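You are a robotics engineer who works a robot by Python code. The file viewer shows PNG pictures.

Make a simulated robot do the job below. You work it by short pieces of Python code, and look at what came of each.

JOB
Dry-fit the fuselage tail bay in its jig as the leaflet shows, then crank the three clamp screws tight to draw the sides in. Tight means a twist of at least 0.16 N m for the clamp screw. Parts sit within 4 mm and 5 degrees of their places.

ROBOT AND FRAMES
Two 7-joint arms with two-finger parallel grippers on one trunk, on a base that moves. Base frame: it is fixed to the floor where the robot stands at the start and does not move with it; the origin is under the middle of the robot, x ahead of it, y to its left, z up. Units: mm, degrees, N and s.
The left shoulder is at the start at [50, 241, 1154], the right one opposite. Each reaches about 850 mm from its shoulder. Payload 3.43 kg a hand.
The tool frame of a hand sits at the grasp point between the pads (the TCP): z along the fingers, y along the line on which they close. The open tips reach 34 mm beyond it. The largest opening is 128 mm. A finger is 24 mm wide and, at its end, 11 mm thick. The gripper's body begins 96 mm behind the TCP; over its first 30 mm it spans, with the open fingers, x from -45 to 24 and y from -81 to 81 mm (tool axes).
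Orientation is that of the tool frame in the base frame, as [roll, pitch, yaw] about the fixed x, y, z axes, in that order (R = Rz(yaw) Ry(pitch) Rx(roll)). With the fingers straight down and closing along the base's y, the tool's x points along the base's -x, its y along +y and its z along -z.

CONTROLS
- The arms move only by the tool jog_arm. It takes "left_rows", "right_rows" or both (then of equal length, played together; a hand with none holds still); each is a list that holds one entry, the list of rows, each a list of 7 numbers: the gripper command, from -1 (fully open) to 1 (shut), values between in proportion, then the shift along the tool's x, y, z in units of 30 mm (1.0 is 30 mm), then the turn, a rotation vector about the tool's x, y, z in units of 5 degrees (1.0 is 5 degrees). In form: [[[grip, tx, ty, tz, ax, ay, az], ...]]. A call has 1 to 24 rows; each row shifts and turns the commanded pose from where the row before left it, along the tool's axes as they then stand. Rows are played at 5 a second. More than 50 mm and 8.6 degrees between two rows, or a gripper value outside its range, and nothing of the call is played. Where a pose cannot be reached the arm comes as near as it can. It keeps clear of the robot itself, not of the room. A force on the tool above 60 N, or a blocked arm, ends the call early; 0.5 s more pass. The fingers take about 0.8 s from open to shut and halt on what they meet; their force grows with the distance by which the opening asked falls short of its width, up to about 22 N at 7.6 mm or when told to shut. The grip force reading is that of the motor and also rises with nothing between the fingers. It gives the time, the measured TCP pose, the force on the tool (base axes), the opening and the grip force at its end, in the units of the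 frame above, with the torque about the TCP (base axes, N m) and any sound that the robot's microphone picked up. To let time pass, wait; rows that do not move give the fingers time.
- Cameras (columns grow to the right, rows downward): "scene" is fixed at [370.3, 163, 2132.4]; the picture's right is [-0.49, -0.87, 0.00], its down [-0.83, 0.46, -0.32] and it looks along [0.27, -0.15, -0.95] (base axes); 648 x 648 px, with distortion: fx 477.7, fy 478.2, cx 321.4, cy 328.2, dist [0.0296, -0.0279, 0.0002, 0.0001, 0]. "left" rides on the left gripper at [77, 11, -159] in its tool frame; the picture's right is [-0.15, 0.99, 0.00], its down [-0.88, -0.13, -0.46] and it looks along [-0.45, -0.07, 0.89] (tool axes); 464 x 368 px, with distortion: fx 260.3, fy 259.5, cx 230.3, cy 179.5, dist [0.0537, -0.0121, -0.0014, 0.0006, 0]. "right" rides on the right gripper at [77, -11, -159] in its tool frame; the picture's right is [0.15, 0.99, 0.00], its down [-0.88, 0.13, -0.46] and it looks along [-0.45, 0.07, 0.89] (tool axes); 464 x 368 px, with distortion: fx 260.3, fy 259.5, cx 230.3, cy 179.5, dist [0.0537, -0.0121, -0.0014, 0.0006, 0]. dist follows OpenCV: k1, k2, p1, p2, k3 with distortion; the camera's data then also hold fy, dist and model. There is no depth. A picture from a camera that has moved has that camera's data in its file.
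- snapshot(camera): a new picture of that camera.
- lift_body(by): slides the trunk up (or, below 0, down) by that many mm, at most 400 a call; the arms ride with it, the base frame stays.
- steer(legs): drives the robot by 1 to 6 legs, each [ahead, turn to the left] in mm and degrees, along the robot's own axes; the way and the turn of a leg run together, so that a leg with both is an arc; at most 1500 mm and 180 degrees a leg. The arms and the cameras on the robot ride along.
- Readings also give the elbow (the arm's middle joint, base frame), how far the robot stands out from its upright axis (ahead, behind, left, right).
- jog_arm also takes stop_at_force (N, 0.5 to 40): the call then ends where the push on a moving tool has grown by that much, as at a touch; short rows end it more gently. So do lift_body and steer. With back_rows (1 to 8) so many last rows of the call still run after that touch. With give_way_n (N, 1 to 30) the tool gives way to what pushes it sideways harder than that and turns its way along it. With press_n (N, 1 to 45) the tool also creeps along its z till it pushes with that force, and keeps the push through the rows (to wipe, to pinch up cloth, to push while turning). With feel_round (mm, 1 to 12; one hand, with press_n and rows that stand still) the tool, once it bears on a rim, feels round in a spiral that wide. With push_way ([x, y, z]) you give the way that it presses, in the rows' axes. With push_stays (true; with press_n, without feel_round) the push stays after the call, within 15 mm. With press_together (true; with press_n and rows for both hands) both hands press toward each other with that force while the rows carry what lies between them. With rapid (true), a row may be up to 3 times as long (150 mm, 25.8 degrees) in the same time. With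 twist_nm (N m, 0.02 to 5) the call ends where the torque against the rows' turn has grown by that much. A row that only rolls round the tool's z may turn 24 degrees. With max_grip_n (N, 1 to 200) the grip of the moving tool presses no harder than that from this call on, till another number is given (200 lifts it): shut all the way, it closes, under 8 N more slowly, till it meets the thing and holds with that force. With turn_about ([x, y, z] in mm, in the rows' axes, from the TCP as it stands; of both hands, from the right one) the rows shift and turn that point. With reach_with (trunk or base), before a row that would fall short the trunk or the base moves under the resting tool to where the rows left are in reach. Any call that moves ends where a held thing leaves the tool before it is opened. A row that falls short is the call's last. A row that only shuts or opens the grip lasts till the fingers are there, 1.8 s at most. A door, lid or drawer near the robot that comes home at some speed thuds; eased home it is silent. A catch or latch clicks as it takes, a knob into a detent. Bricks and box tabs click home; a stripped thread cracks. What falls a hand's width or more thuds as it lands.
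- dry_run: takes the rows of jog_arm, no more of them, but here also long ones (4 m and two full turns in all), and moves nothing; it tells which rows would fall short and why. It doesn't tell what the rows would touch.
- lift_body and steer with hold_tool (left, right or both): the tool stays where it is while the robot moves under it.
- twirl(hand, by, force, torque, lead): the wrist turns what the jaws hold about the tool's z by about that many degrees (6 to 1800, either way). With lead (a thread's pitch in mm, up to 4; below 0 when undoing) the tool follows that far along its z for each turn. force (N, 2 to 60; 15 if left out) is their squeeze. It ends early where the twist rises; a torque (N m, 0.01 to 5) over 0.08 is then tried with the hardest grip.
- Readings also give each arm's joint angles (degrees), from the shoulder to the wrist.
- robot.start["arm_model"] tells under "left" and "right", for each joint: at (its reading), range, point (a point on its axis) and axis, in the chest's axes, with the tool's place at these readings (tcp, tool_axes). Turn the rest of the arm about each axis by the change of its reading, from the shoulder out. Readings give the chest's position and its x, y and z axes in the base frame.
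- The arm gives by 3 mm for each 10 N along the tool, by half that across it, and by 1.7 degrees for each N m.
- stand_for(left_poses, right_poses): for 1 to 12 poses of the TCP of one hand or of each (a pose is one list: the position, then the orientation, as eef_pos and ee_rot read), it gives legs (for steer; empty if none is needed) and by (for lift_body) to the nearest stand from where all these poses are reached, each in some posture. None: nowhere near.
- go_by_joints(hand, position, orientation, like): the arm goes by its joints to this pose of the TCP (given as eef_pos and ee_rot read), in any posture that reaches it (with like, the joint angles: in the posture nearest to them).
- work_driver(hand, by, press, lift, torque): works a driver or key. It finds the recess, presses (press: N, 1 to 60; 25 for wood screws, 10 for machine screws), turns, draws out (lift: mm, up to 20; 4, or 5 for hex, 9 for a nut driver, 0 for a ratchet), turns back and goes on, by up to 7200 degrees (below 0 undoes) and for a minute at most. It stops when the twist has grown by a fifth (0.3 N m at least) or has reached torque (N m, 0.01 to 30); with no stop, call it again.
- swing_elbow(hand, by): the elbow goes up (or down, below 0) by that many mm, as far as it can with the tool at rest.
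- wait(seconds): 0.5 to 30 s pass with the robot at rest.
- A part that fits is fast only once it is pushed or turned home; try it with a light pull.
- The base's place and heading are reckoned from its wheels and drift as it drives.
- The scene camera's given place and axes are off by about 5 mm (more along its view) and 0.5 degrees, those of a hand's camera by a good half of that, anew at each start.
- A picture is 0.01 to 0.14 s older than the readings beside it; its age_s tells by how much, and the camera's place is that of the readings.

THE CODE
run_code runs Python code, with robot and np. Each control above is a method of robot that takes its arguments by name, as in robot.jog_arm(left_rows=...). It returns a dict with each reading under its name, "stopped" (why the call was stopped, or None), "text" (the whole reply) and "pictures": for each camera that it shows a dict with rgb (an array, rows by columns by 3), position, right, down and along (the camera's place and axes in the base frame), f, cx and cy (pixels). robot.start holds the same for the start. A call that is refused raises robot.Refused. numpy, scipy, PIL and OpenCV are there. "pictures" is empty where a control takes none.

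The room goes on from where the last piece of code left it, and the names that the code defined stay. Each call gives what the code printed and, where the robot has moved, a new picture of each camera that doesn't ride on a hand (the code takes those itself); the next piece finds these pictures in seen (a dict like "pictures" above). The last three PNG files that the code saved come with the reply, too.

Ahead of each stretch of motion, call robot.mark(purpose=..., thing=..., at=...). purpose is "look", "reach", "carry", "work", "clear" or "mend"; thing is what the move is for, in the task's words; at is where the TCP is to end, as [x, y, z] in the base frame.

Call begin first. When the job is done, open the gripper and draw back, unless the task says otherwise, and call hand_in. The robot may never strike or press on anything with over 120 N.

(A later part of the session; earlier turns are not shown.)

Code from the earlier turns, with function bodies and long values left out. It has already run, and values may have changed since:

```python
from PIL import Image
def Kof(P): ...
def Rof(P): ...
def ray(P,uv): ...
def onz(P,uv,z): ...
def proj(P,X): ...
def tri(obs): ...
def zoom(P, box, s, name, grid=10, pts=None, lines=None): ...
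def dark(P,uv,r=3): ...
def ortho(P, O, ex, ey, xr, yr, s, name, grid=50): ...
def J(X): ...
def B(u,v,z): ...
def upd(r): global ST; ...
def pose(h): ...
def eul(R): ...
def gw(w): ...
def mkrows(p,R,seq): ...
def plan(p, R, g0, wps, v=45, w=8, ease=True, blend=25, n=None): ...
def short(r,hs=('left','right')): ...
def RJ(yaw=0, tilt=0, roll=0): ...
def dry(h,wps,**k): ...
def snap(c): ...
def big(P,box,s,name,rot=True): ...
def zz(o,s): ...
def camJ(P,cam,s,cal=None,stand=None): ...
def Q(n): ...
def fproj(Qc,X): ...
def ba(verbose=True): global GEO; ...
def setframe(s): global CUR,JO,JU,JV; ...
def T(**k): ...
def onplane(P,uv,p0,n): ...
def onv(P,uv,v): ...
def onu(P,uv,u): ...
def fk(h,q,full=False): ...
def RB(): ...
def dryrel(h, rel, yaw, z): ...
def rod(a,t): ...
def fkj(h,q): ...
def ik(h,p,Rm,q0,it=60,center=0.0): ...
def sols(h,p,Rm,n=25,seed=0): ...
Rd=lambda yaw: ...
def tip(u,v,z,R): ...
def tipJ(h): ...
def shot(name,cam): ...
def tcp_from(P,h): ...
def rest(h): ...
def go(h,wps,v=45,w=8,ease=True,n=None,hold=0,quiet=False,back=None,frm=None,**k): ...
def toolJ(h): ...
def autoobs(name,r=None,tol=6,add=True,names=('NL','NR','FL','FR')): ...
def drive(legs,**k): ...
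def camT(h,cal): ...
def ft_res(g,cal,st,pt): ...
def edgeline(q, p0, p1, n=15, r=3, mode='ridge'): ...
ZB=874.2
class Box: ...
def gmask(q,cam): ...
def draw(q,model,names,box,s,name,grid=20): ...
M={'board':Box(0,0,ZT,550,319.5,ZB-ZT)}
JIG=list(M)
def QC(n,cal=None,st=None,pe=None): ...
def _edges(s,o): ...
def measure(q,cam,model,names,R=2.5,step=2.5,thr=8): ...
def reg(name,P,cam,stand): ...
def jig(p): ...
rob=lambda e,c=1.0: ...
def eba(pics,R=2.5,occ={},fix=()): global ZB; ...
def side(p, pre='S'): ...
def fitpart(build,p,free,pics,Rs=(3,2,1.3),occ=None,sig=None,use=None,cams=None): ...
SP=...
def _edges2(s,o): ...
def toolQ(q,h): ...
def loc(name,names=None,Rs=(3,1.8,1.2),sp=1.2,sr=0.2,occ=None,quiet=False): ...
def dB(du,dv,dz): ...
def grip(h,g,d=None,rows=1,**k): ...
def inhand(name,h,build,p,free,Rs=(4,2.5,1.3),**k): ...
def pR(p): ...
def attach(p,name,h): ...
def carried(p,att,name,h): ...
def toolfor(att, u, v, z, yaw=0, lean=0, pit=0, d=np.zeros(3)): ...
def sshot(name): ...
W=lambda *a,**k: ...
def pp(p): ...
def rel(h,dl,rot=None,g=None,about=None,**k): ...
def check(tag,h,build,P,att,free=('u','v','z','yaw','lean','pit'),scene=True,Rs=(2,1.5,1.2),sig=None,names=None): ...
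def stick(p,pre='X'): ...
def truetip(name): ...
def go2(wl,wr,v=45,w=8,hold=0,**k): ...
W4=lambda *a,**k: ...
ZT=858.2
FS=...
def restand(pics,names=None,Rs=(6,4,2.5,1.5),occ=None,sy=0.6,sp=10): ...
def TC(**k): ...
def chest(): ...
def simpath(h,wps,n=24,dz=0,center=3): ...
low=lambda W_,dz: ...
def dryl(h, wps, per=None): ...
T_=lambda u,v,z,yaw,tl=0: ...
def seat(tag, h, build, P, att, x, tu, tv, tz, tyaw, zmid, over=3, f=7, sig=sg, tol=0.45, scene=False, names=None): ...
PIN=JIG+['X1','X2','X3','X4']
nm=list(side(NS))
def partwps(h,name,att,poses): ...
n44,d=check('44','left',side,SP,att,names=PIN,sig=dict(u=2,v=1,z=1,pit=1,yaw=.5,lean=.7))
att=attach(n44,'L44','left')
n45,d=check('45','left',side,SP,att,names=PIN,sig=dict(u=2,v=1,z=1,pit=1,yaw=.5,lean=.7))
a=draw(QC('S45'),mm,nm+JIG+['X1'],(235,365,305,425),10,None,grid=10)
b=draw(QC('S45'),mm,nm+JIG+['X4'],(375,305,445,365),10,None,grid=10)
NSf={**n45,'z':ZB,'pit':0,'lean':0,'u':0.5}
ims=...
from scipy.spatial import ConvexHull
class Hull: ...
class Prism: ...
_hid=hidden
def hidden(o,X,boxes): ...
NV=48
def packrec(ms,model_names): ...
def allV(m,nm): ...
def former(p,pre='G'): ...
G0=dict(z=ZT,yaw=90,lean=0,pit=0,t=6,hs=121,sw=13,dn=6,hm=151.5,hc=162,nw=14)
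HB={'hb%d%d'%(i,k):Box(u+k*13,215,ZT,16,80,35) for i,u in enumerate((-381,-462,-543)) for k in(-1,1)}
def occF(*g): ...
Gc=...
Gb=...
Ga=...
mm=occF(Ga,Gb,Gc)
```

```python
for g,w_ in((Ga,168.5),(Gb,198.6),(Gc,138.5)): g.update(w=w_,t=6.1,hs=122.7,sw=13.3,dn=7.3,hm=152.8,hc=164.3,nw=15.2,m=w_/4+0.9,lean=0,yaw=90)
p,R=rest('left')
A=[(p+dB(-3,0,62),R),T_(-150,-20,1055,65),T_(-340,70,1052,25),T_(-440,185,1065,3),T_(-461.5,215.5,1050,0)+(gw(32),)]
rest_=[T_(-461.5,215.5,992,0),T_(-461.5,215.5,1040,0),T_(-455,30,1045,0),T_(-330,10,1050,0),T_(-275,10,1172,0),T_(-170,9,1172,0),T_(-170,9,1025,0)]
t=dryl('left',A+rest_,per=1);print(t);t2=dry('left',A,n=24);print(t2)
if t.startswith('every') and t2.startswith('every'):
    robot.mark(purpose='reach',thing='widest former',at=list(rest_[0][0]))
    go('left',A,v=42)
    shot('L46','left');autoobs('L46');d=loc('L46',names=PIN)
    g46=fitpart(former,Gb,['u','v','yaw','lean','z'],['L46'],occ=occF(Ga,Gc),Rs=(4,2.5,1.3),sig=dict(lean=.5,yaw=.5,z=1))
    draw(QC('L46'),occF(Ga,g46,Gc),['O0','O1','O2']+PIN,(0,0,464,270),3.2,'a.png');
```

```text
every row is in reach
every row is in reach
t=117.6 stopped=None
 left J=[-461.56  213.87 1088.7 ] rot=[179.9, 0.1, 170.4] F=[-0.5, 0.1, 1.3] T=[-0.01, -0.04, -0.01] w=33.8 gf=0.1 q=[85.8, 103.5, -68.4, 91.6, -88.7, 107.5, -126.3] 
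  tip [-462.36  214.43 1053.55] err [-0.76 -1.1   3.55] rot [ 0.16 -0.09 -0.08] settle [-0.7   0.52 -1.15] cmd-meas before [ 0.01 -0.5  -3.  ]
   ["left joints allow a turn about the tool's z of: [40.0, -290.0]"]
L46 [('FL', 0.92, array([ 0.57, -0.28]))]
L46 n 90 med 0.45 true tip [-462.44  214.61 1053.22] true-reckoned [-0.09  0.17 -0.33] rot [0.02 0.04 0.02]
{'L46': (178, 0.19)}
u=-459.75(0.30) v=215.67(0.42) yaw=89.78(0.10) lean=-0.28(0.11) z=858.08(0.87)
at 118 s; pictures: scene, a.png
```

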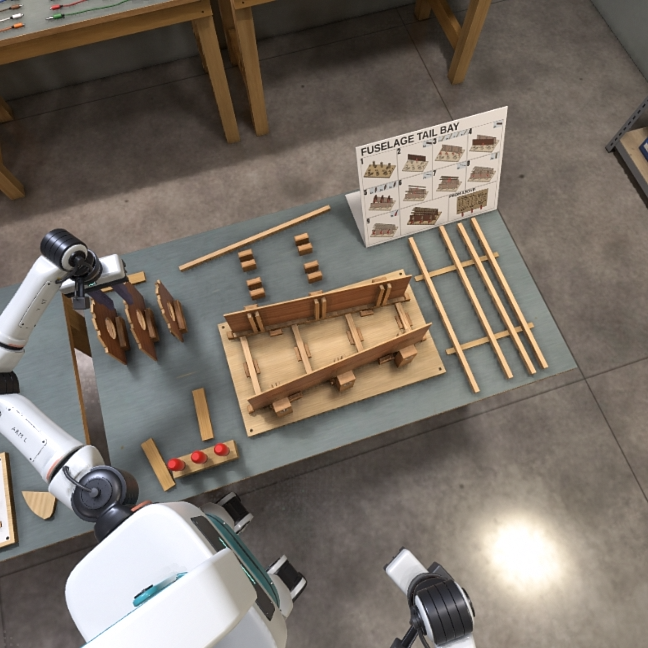

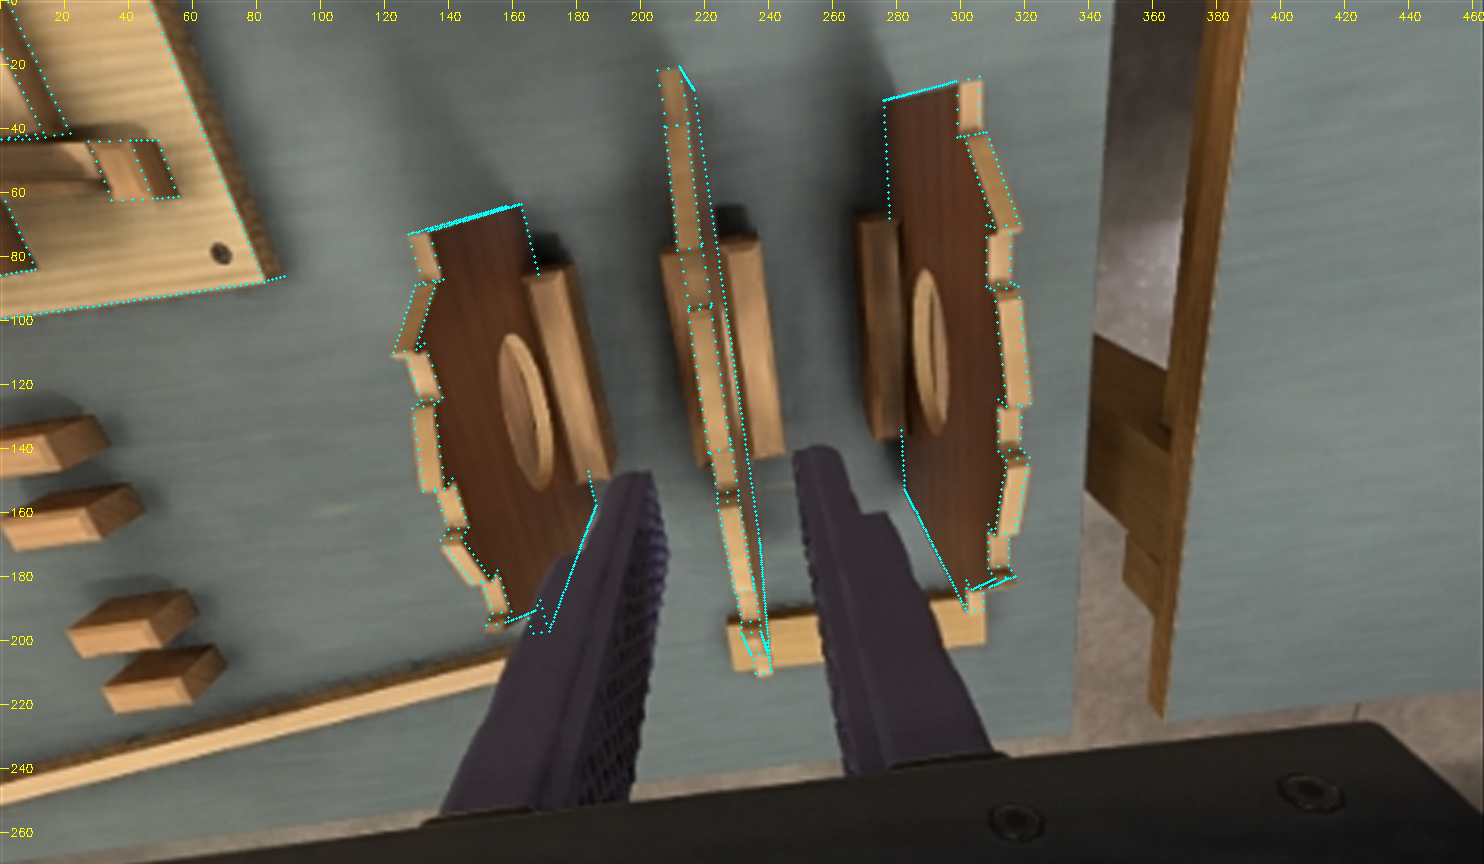

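```python
def pick_former(G,others,name,tag):
    top=np.array([G['u'],G['v'],G['z']])+pR(G)@[0,0,140]
    e=np.array([top[0],top[1],990])-truetip(name)
    rel('left',[(e[0],e[1],e[2]*.4),e],g=gw(24),v=16,quiet=True)
    grip('left',1.0)
    n='L'+tag;shot(n,'left');autoobs(n);loc(n,names=PIN)
    G=fitpart(former,G,['u','v','yaw','lean','z'],[n],occ=occF(*others),Rs=(4,2.5,1.3),sig=dict(lean=.7,yaw=.5,z=.7,v=1.5))
    a=attach(G,n,'left');print(a);return G,a
g47,att=pick_former(g46,(Ga,Gc),'L46','47')
draw(QC('L47'),occF(Ga,g47,Gc),['O0','O1','O2']+PIN,(100,0,360,270),3.5,'a.png');
d=np.zeros(3)
wps=[W(-460,215,905,90),W(-458,120,915,90),W(-440,25,918,90),W(-340,8,925,90),W(-290,9,985,90),W(-270,9,1042,90),W(-175,9,1046,90),W(-170.3,9,1034,90)]
print(dry('left',wps,n=24))
```

```text
t=119.8 stopped=None
 left J=[-458.95  215.84 1022.  ] rot=[179.9, 0.0, 170.3] F=[-0.7, 0.8, 0.0] T=[0.02, -0.01, 0.0] w=5.6 gf=21.7 q=[82.4, 105.7, -77.7, 93.8, -87.7, 95.0, -126.3] tip [-459.01  215.84  988.  ]
L47 [('FL', 0.91, array([ 0.42, -0.64]))]
L47 n 42 med 0.58 true tip [-461.14  215.32  986.84] true-reckoned [-0.26  0.3  -0.08] rot [-0.01  0.03  0.1 ]
{'L47': (137, 0.17)}
u=-459.66(0.26) v=215.40(0.23) yaw=89.72(0.13) lean=-0.36(0.10) z=858.09(0.63)
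(array([ -0.37,  -1.7 , 162.75]), array([[-1.  , -0.01,  0.  ],
       [-0.01,  1.  ,  0.01],
       [-0.  ,  0.01, -1.  ]]))
every row is in reach
at 120 s; pictures: scene, a.png
```

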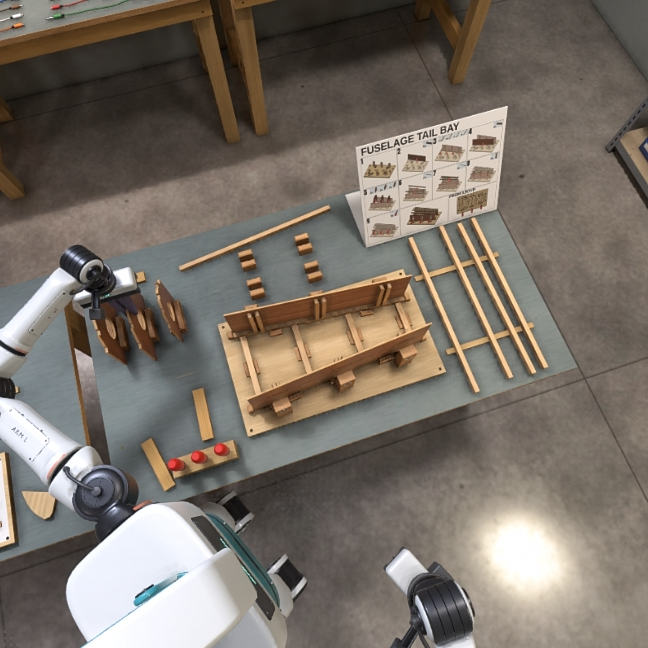

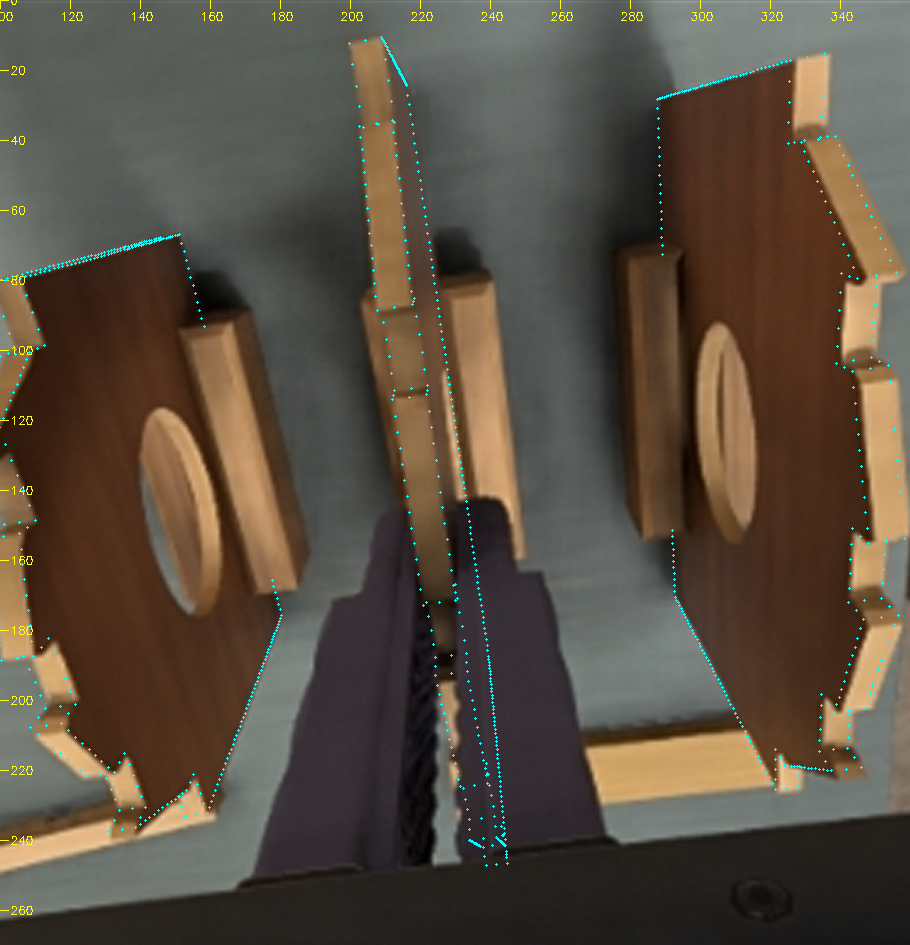

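```python
robot.mark(purpose='carry',thing='widest former',at=list(W(-170.3,9,891,90)[0]))
p,R=rest('left')
go('left',[(p+[0,0,48],R)]+wps[1:],v=40,hold=1)
SIDES=list(side(FS,'F'))+list(side(NSf,'N'))
sgf=dict(u=1.5,v=1,z=1,pit=0.5,yaw=.5,lean=.7)
shot('L48','left');autoobs('L48')
g48,d=check('48','left',former,g47,att,names=PIN,sig=sgf)
draw(QC('L48'),{**M,**former(g48)},['G']+list(M),(0,0,464,270),3.2,'a.png');
```

```text
t=123.6 stopped=None
 left J=[-169.58    9.4  1196.5 ] rot=[179.6, -0.1, 170.8] F=[0.5, 0.6, -0.3] T=[0.02, 0.03, 0.0] w=5.9 gf=22.1 q=[125.7, 52.7, -101.1, 89.4, -68.3, 107.9, -76.2] 
  tip [-171.32    8.62 1162.07] err [-0.38 -0.29 -0.69] rot [-0.06  0.    0.17] settle [-1.51 -0.71 -0.43] cmd-meas before [0.58 0.37 3.4 ]
   ["left joints allow a turn about the tool's z of: [90.0, -260.0]"]
L48 [('FL', 0.92, array([ 0.03, -0.98]))]
L48 n 750 med 0.22 true tip [-170.83    9.37 1161.24] true-reckoned [ 0.5   0.74 -0.83] rot [0.12 0.05 0.15]
carried u=-170.12 v=9.75 z=1032.48 yaw=90.33 lean=-0.01 pit=-0.13
{'L48': (132, 0.19), 'S48': (59, 0.33)}
u=-171.08(0.23) v=9.66(0.60) z=1032.36(0.85) yaw=90.39(0.14) lean=0.30(0.08) pit=-0.09(0.25)
at 124 s; pictures: scene, a.png
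```

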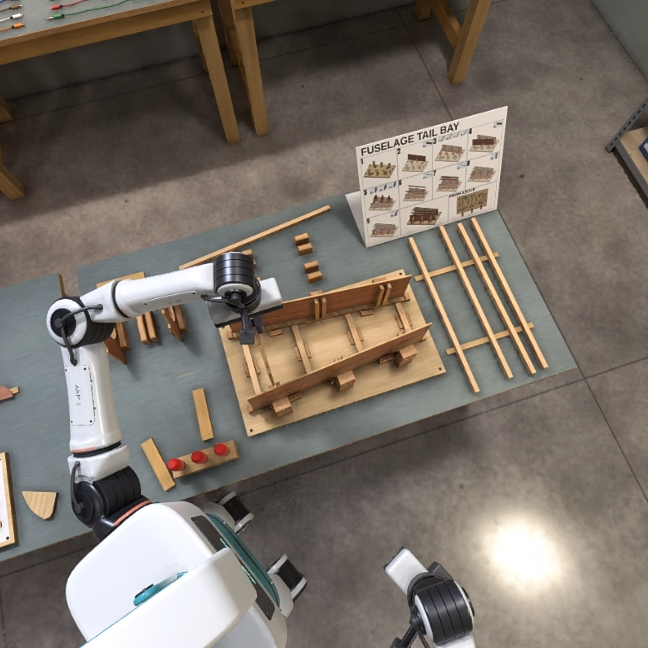

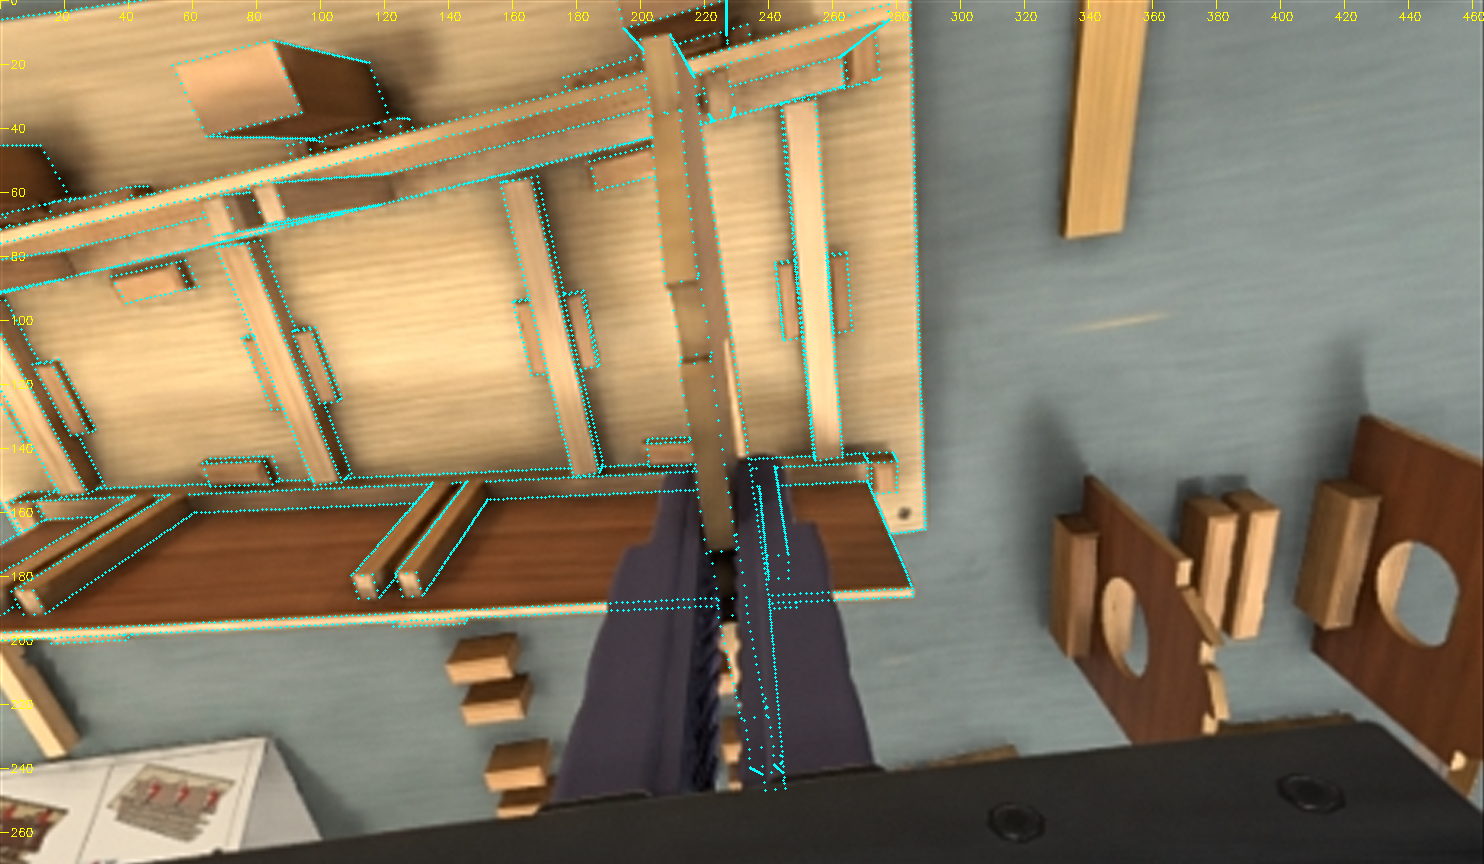

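```python
def refit_sides(pics,extra={},free=('u','v','yaw','lean')):
    global FS,NSf
    base={k:M[k] for k in M if k[0] not in 'FN'}
    FS=fitpart(side,FS,list(free),pics,Rs=(2,1.3),occ={**base,**side(NSf,'N'),**extra},sig=dict(u=1,v=1,yaw=.3,lean=.7))
    NSf=fitpart(side,NSf,list(free),pics,Rs=(2,1.3),occ={**base,**side(FS,'F'),**extra},sig=dict(u=1,v=1,yaw=.3,lean=.7))
    M.update(side(FS,'F'));M.update(side(NSf,'N'))
def spt(S,s,t,z): return np.array([S['u'],S['v'],S['z']])+pR(S)@[s,t,z]
def slots():
    out=[]
    for i in(-1,0,1):
        a=spt(FS,i*170.6,-10,135);b=spt(NSf,-i*170.6,-10,135);fa=spt(FS,i*170.6,-4,150);fb=spt(NSf,-i*170.6,-4,150)
        out.append(((a[0]+b[0])/2,(fa[1]+fb[1])/2,fa[1]-fb[1],90-np.degrees(np.arctan2(a[0]-b[0],a[1]-b[1]))))
    return np.array(out)
for S in(FS,NSf): S.update(H=150.3,hl=16,d=11.8,gh=136,gs=170.6)
sshot('S48')
refit_sides(['L48','S48'],former(g48))
print(slots())
```

```text
{'L48': (287, 0.21), 'S48': (271, 0.14)}
u=1.02(0.26) v=98.82(0.23) yaw=-4.97(0.05) lean=-0.17(0.11)
{'L48': (284, 0.21), 'S48': (142, 0.07)}
u=0.06(0.35) v=-80.43(0.14) yaw=-175.09(0.04) lean=0.07(0.07)
[[-170.32    9.58  200.92   89.71]
 [  -0.35    9.5   171.54   89.67]
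 [ 169.62    9.42  142.15   89.6 ]]
at 124 s; pictures: none, as the robot has not moved
```

```python
att=attach(g48,'L48','left');su,sv,_,sy=slots()[0]
r=go('left',partwps('left','L48',att,[(su,sv,1029,sy),(su,sv,1000,sy)]),v=3.5,ease=False,stop_at_force=5)
g49,d=check('49','left',former,g47,att,names=PIN,sig=sgf)
```

```text
t=125.9 stopped=None
 left J=[-167.76   10.63 1166.2 ] rot=[179.6, 0.0, 170.2] F=[-0.4, 1.1, -0.6] T=[0.04, 0.04, -0.03] w=5.9 gf=22.1 q=[123.8, 54.4, -103.4, 92.7, -69.7, 103.8, -76.3] 
  tip [-168.93    9.89 1131.89] err [2.46 1.03 2.18] rot [ 0.22 -0.22  0.14] settle [-0.96 -0.72 -0.31] cmd-meas before [0.38 0.29 0.69]
   ["left joints allow a turn about the tool's z of: [100.0, -260.0]"]
L49 n 722 med 0.25 true tip [-169.14   10.16 1130.66] true-reckoned [-0.21  0.27 -1.23] rot [0.03 0.08 0.15]
carried u=-169.36 v=10.43 z=1001.78 yaw=89.85 lean=0.29 pit=-0.08
{'L49': (134, 0.17), 'S49': (58, 0.21)}
u=-169.61(0.22) v=10.44(0.65) z=1001.62(0.80) yaw=89.97(0.15) lean=0.35(0.07) pit=-0.09(0.26)
at 126 s; pictures: scene
```

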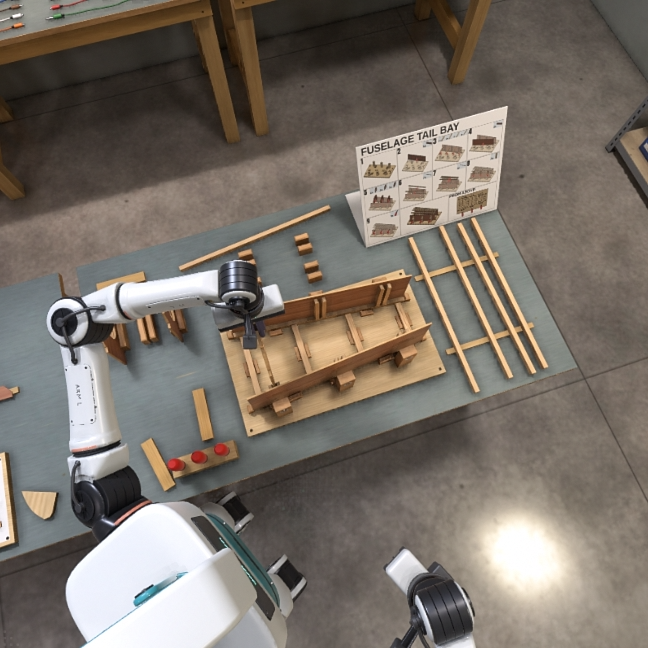

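```python
att=attach(g49,'L49','left')
r=go('left',partwps('left','L49',att,[(su-0.1,sv-0.2,990,sy),(su-0.1,sv-0.4,887,sy)]),v=5,ease=False,stop_at_force=8)
g50,d=check('50','left',former,g47,att,names=PIN,sig=sgf)
draw(QC('L50'),{**M,**former(g50)},['G']+list(M),(0,0,464,270),3.2,'a.png');
```

```text
t=131.3 stopped=stopped in row 23 (left hand): the force on the tool changed by as much as was asked; the commanded pose now lies on the row's line, as far along as the tool got
 left J=[-170.83    8.99 1056.2 ] rot=[-179.7, -0.1, 169.6] F=[-1.0, 0.1, 1.6] T=[-0.05, -0.1, 0.0] w=5.9 gf=22.3 q=[114.9, 59.4, -108.7, 102.2, -77.3, 90.1, -74.5] 
  tip [-169.68    9.08 1020.41] err [0.69 0.23 3.15] rot [-0.28  0.03 -0.32] settle [ 0.98  0.16 -1.79] cmd-meas before [-2.46 -1.03 -2.18]
   ["left joints allow a turn about the tool's z of: [90.0, -250.0]", "stopped in row 23 (left hand): the force on the tool changed by as much as was asked; the commanded pose now lies on the row's line, as far along as the tool got"]
L50 n 695 med 0.29 true tip [-170.32    8.77 1020.4 ] true-reckoned [-0.65 -0.31 -0.01] rot [0.01 0.15 0.23]
carried u=-169.50 v=8.84 z=891.37 yaw=89.47 lean=-0.22 pit=-0.00
{'L50': (125, 0.21), 'S50': (32, 0.18)}
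u=-168.29(0.29) v=8.72(0.66) z=891.32(0.82) yaw=89.30(0.12) lean=-0.60(0.11) pit=0.04(0.26)
at 131 s; pictures: scene, a.png
```

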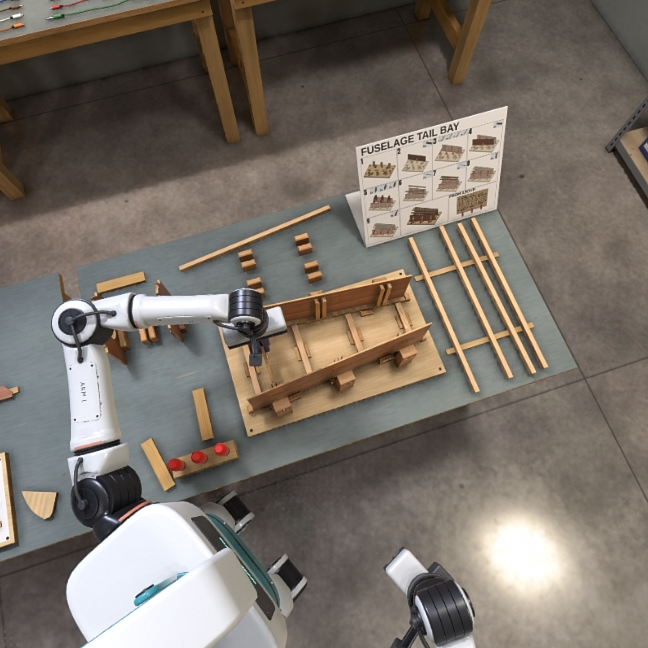

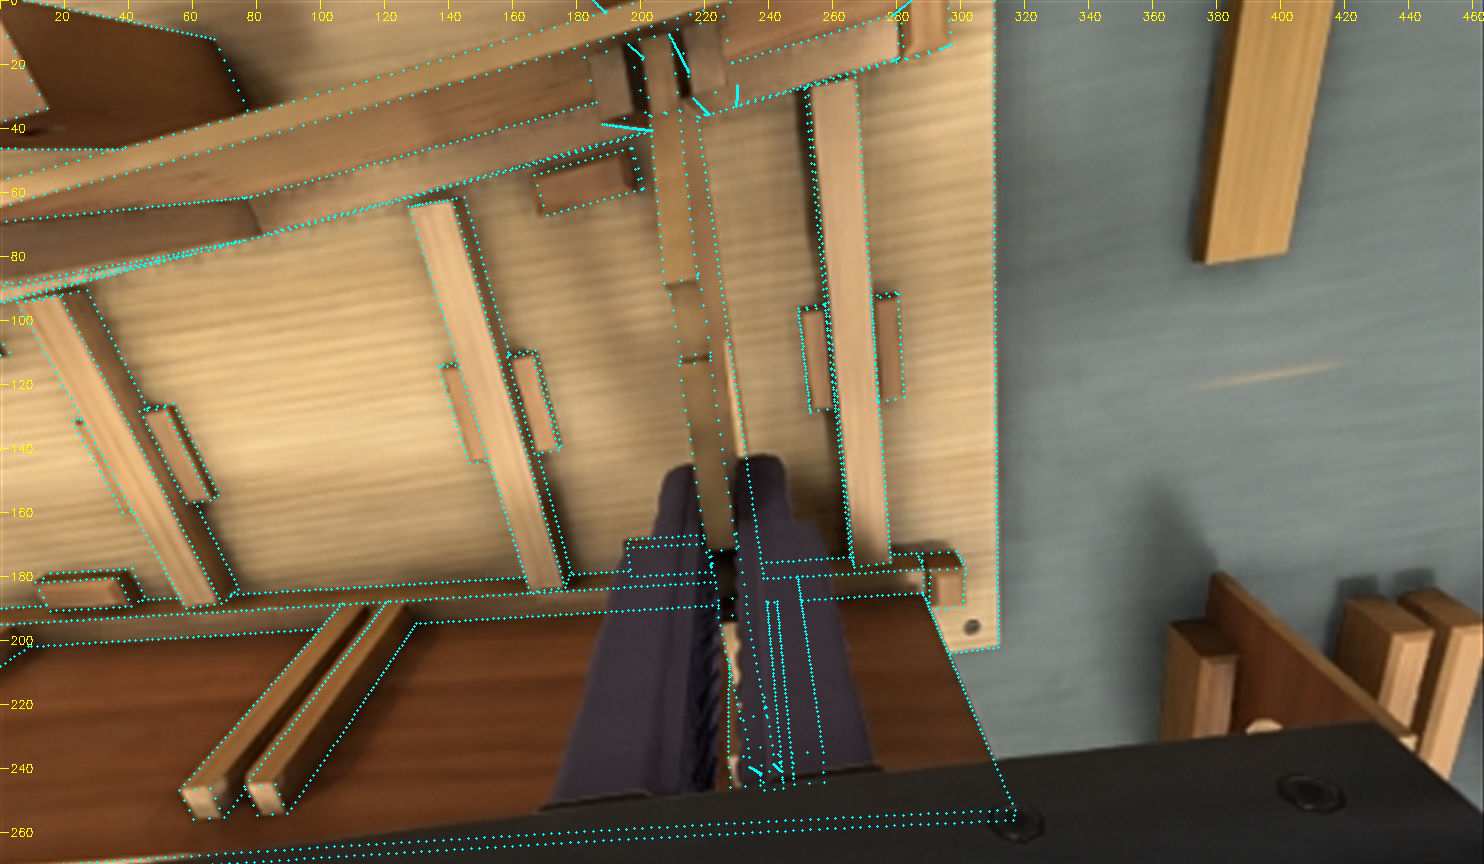

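```python
import inspect
print(g50, Ga, Gc)
print(pose('left'), RB())
```

```text
{'z': np.float64(891.3181828109836), 'yaw': np.float64(89.2998053981732), 'lean': np.float64(-0.5992645449854727), 'pit': np.float64(0.04062460382271262), 't': 6.1, 'hs': 122.7, 'sw': 13.3, 'dn': 7.3, 'hm': 152.8, 'hc': 164.3, 'nw': 15.2, 'u': np.float64(-168.28555723081197), 'v': np.float64(8.723045778348347), 'w': 198.6, 'm': 50.55} {'z': 858.2, 'yaw': 90, 'lean': 0, 'pit': 0, 't': 6.1, 'hs': 122.7, 'sw': 13.3, 'dn': 7.3, 'hm': 152.8, 'hc': 164.3, 'nw': 15.2, 'u': np.float64(-540.7184097473448), 'v': np.float64(215.26299167465496), 'w': 168.5, 'm': 43.025} {'z': 858.2, 'yaw': 90, 'lean': 0, 'pit': 0, 't': 6.1, 'hs': 122.7, 'sw': 13.3, 'dn': 7.3, 'hm': 152.8, 'hc': 164.3, 'nw': 15.2, 'u': np.float64(-380.7715468267852), 'v': np.float64(215.15691258050137), 'w': 138.5, 'm': 35.525}
(array([ 714.7,  131. , 1056.2]), Rotation.from_matrix(array([[-0.98,  0.18, -0.  ],
                            [ 0.18,  0.98, -0.  ],
                            [ 0.  , -0.01, -1.  ]]))) (np.float64(-447.7367642448284), np.float64(-468.33149239334244), np.float64(24.78983867236846))
at 131 s; pictures: none, as the robot has not moved
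```

```python
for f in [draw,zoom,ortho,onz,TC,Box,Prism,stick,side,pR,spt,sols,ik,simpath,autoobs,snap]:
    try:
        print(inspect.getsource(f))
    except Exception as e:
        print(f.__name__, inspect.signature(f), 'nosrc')
from PIL import Image
Image.fromarray(snap('scene')['rgb']).resize((1296,1296),Image.LANCZOS).save('a.png')
Image.fromarray(snap('left')['rgb']).resize((928,736),Image.LANCZOS).save('b.png')
```

```text
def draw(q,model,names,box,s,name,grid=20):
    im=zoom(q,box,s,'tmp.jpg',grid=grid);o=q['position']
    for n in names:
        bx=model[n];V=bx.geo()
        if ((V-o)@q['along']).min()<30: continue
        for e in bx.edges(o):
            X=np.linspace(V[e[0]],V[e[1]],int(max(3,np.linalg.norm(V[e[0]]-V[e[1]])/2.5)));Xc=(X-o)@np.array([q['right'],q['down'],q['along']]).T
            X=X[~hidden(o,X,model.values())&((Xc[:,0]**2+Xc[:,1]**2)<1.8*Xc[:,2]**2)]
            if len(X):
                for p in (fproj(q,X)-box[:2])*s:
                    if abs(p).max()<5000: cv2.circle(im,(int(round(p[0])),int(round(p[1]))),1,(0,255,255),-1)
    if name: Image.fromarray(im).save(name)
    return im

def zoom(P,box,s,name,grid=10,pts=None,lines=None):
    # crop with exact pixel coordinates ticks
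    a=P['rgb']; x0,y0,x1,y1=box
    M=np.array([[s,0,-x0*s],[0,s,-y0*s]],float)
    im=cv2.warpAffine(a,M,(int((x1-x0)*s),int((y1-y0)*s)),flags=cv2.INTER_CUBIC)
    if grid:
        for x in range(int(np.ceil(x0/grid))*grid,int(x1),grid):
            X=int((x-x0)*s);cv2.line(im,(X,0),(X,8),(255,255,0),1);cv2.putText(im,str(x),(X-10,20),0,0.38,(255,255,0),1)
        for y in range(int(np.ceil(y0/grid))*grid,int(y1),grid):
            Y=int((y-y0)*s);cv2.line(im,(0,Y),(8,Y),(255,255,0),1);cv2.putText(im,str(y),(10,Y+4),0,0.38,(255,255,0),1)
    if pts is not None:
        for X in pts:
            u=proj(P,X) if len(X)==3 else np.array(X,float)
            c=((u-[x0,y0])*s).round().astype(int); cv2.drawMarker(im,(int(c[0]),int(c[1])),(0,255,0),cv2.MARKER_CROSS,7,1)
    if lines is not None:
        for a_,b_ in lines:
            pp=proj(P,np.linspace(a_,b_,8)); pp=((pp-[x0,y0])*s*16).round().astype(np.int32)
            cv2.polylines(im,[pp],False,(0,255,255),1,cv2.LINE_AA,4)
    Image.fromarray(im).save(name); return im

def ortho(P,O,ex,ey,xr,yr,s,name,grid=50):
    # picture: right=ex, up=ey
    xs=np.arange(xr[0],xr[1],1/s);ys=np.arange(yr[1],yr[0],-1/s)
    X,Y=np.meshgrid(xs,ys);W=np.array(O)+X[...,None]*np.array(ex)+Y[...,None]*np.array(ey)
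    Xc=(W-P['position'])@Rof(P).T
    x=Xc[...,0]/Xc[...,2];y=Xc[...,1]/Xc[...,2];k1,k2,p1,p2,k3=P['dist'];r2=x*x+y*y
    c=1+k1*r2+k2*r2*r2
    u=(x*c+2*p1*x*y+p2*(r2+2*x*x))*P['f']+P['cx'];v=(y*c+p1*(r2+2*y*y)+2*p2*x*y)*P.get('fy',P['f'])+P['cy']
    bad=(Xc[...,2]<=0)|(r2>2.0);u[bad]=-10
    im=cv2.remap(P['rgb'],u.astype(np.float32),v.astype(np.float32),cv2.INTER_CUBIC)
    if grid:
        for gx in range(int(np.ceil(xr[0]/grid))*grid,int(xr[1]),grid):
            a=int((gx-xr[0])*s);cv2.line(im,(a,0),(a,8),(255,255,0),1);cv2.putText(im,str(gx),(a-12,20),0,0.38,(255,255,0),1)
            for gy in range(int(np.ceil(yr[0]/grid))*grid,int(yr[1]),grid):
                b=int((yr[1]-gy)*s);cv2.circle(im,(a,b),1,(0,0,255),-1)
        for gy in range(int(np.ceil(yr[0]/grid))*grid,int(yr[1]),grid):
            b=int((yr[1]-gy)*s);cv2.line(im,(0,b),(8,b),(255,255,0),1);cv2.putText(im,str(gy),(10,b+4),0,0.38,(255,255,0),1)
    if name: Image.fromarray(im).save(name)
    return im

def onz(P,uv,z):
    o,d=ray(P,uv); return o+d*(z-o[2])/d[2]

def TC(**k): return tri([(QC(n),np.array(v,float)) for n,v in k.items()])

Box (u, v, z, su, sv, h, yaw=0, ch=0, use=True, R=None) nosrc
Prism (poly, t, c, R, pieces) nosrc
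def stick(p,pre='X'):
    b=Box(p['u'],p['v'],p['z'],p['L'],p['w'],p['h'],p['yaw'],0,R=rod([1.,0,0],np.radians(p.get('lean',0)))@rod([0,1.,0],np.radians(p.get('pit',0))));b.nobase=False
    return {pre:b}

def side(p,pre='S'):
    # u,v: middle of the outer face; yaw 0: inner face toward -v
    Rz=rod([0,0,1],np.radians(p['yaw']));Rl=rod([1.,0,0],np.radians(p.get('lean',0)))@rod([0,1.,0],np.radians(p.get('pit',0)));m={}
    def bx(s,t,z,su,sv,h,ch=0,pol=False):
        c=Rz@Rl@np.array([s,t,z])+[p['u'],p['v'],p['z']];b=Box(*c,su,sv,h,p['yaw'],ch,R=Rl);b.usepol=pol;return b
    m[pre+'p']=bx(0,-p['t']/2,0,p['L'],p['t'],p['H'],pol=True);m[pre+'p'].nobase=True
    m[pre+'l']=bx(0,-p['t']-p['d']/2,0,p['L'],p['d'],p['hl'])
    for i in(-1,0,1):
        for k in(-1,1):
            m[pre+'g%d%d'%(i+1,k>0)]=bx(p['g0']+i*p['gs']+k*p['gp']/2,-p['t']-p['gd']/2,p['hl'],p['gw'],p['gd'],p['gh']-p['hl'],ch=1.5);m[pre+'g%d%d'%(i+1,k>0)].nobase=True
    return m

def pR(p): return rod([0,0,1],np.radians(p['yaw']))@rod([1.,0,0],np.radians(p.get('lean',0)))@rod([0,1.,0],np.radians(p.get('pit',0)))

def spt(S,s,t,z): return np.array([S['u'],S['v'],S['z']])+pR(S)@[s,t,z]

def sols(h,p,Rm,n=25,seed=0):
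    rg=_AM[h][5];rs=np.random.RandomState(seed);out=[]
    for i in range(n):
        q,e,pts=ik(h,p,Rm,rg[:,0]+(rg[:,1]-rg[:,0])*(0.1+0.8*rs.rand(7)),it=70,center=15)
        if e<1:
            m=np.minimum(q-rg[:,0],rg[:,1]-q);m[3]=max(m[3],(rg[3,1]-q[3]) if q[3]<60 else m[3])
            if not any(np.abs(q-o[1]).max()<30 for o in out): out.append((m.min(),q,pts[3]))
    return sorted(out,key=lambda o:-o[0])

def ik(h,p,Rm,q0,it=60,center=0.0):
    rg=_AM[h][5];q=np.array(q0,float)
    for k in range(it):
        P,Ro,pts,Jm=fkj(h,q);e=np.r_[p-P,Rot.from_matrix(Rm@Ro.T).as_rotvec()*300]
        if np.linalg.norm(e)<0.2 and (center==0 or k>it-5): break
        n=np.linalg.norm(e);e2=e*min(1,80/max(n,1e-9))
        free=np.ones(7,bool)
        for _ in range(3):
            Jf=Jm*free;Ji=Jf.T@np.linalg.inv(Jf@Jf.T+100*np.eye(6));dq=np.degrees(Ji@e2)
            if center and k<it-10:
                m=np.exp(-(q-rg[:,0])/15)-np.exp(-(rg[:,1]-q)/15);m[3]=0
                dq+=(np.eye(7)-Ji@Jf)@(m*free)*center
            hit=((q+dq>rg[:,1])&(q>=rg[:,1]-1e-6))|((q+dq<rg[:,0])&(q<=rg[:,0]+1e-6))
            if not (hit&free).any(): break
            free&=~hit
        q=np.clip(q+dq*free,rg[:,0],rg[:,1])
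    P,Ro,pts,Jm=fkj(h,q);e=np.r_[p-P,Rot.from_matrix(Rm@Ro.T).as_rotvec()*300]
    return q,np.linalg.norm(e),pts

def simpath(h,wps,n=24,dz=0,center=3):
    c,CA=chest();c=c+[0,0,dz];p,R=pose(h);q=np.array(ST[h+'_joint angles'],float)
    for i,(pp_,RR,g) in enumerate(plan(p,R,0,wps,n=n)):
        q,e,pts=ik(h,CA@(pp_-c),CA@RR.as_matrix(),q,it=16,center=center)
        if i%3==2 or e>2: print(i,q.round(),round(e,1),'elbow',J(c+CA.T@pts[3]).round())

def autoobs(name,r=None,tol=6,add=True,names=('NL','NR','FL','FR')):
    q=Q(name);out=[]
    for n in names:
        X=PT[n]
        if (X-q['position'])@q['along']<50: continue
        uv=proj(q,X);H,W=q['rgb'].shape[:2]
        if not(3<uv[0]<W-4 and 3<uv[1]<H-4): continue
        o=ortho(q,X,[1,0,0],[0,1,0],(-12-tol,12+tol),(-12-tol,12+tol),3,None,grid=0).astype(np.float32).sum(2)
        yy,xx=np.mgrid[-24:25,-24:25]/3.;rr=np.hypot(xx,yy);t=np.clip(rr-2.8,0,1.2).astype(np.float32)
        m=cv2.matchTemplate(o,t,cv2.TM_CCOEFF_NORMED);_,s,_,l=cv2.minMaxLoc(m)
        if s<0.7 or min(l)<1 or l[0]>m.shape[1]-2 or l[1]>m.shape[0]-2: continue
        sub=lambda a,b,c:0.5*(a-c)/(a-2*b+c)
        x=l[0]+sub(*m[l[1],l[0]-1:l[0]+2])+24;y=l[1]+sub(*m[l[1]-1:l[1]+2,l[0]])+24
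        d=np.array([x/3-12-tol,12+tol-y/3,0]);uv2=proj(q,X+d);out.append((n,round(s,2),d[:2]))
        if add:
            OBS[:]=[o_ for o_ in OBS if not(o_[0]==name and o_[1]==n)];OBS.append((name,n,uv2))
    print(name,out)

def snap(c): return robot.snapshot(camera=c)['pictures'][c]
at 131 s; pictures: a.png, b.png
```

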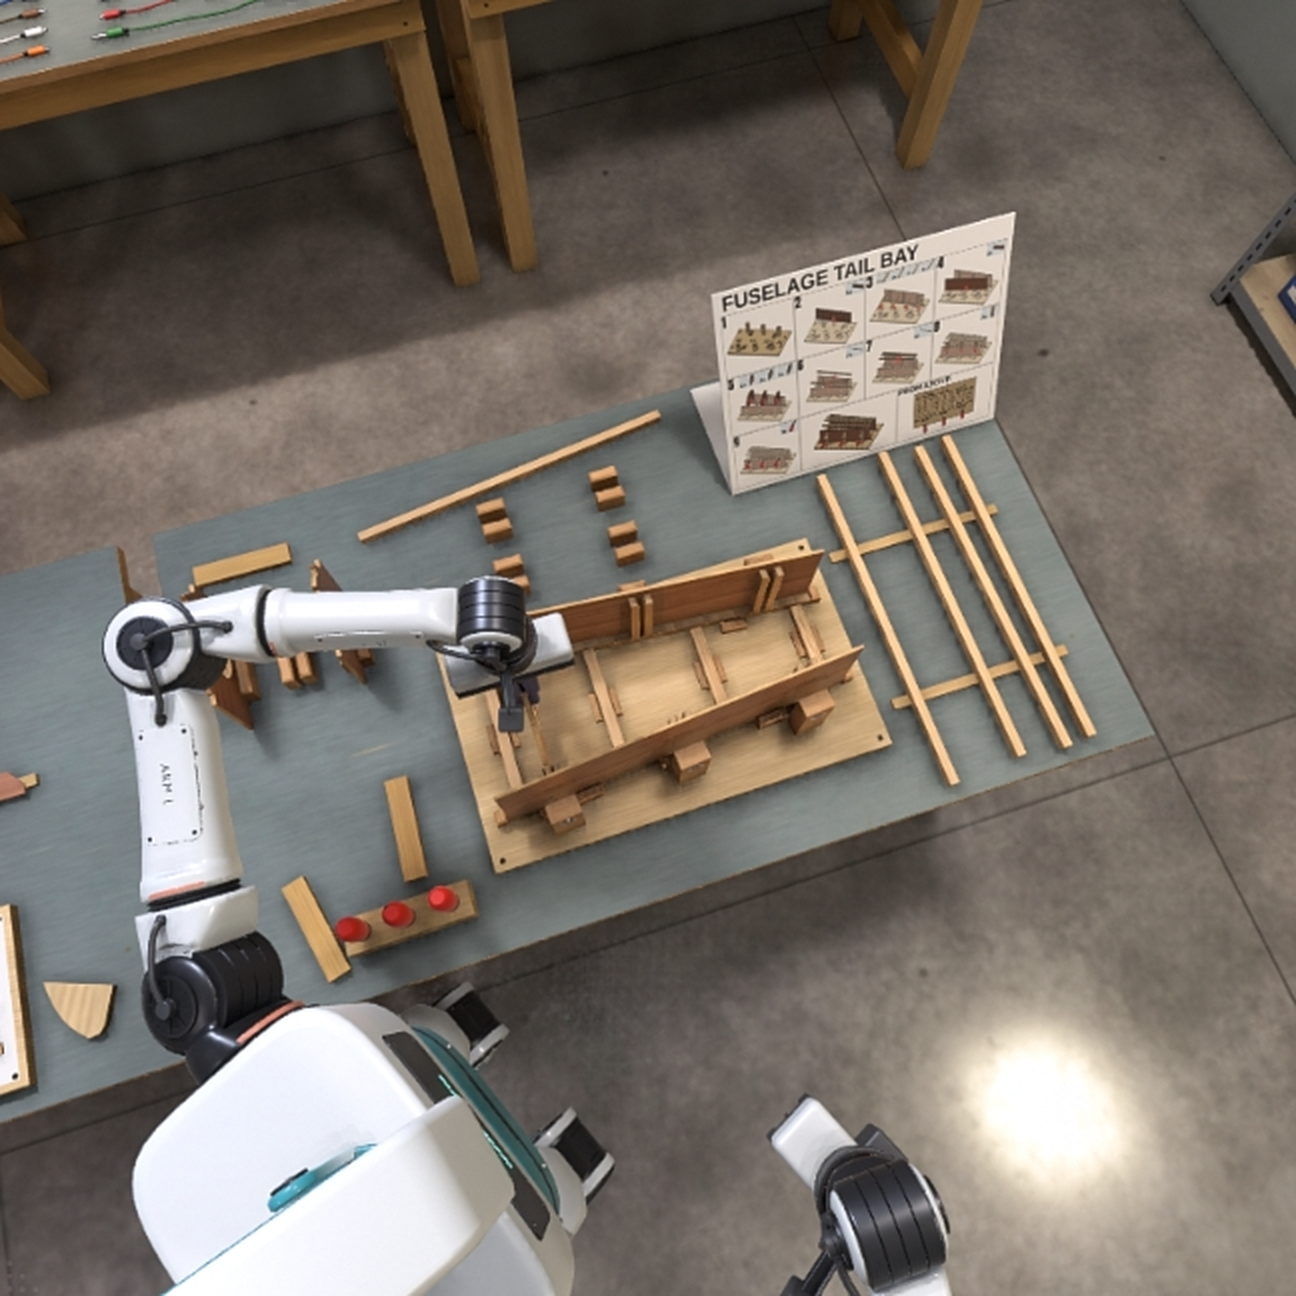

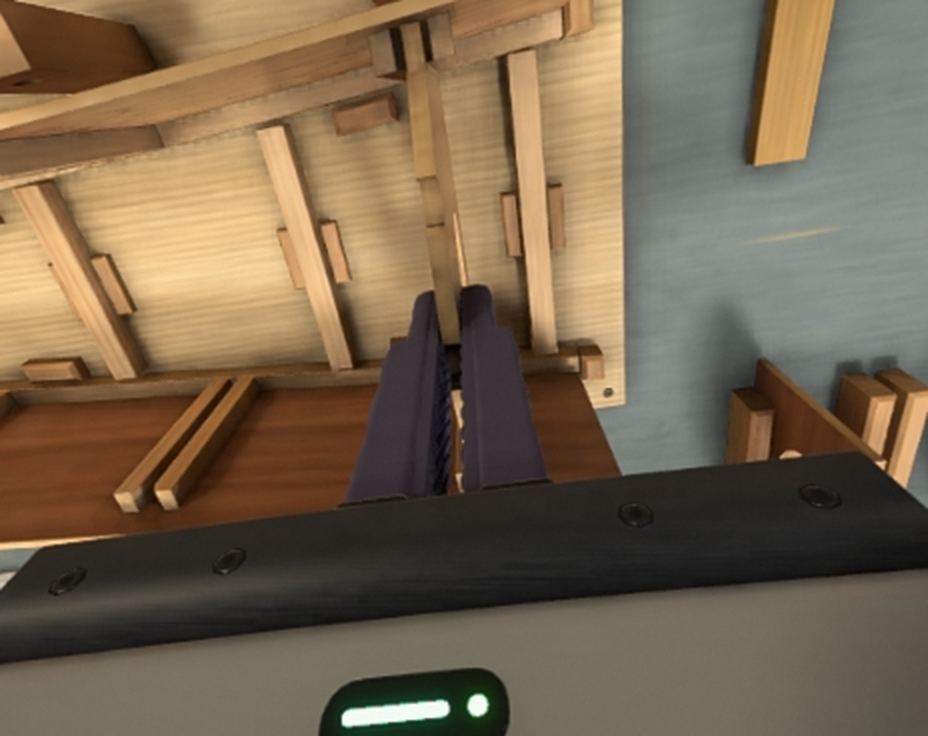

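```python
GB={**g50,'u':-169.5};M.update(former(GB,'Gb'))
robot.mark(purpose='clear',thing='widest former',at=list(B(-170,9,1107)))
grip('left',gw(24))
t0=tipJ('left');print(t0)
wps=[T_(t0[0],t0[1],1073,0),T_(-205,20,1076,0),T_(-300,55,1052,0),T_(-380,100,1050,0),T_(-541,213,1050,0)+(gw(32),)]
print(dry('left',wps,n=24))
```

```text
t=131.8 stopped=None
 left J=[-170.92    8.97 1056.2 ] rot=[-179.7, -0.1, 169.6] F=[-0.3, 0.0, -0.1] T=[-0.01, 0.0, -0.01] w=24.0 gf=0.0 q=[114.9, 59.5, -108.7, 102.3, -77.3, 90.1, -74.5] tip [-170.75    8.91 1022.2 ]
[-170.75    8.91 1022.2 ]
every row is in reach
at 132 s; pictures: scene
```

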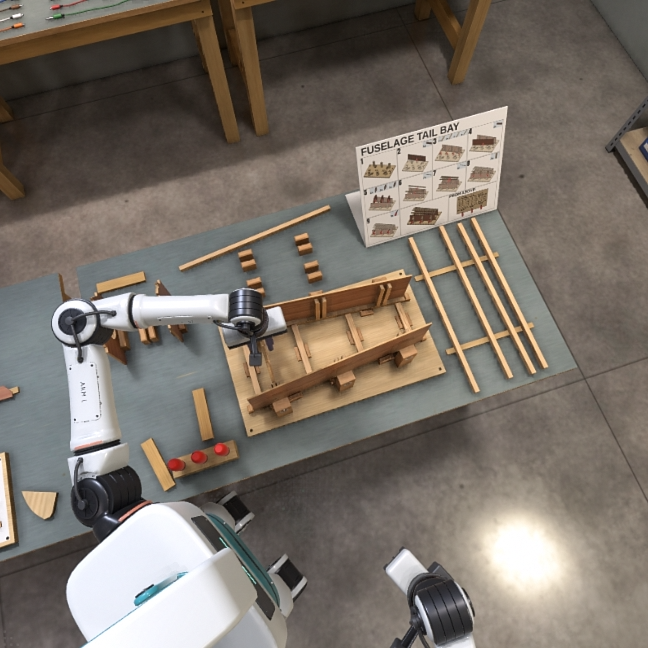

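```python
go('left',[T_(t0[0],t0[1],1076,0)],v=35,quiet=True)
robot.mark(purpose='reach',thing='middle former',at=list(B(-541,215,1024)))
wps=[T_(-215,22,1076,0),T_(-300,55,1054,0),T_(-380,100,1052,0),T_(-541,213,1050,0)+(gw(32),)]
print(dry('left',wps,n=24))
go('left',wps,v=45)
shot('L51','left');autoobs('L51');loc('L51',names=PIN)
Ga1=fitpart(former,Ga,['u','v','yaw','lean','z'],['L51'],occ=occF(Gc))
draw(QC('L51'),{**occF(Gc),**former(Ga1)},['G','O0'],(0,0,464,368),2.5,'a.png')
```

```text
every row is in reach
t=135.8 stopped=None
 left J=[-544.71  213.07 1085.  ] rot=[179.7, 0.0, 170.5] F=[-0.2, 0.1, -0.3] T=[-0.02, 0.01, 0.0] w=32.0 gf=0.1 q=[86.0, 114.8, -69.3, 91.9, -87.8, 107.1, -136.7] 
  tip [-545.41  211.74 1050.35] err [-4.3  -1.25  0.35] rot [ 0.18 -0.02  0.1 ] settle [-0.59 -1.32 -0.65] cmd-meas before [-2.44 -0.02  1.05]
   ["left joints allow a turn about the tool's z of: [30.0, -310.0]"]
L51 [('FL', 0.74, array([-0.2 , -0.08]))]
L51 n 13 med 0.33 true tip [-545.29  211.78 1050.38] true-reckoned [0.12 0.04 0.03] rot [ 0.   -0.01  0.01]
{'L51': (169, 0.19)}
u=-539.26(0.30) v=215.20(0.57) yaw=89.81(0.15) lean=-0.40(0.11) z=858.50(1.76)
at 136 s; pictures: scene, a.png
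```

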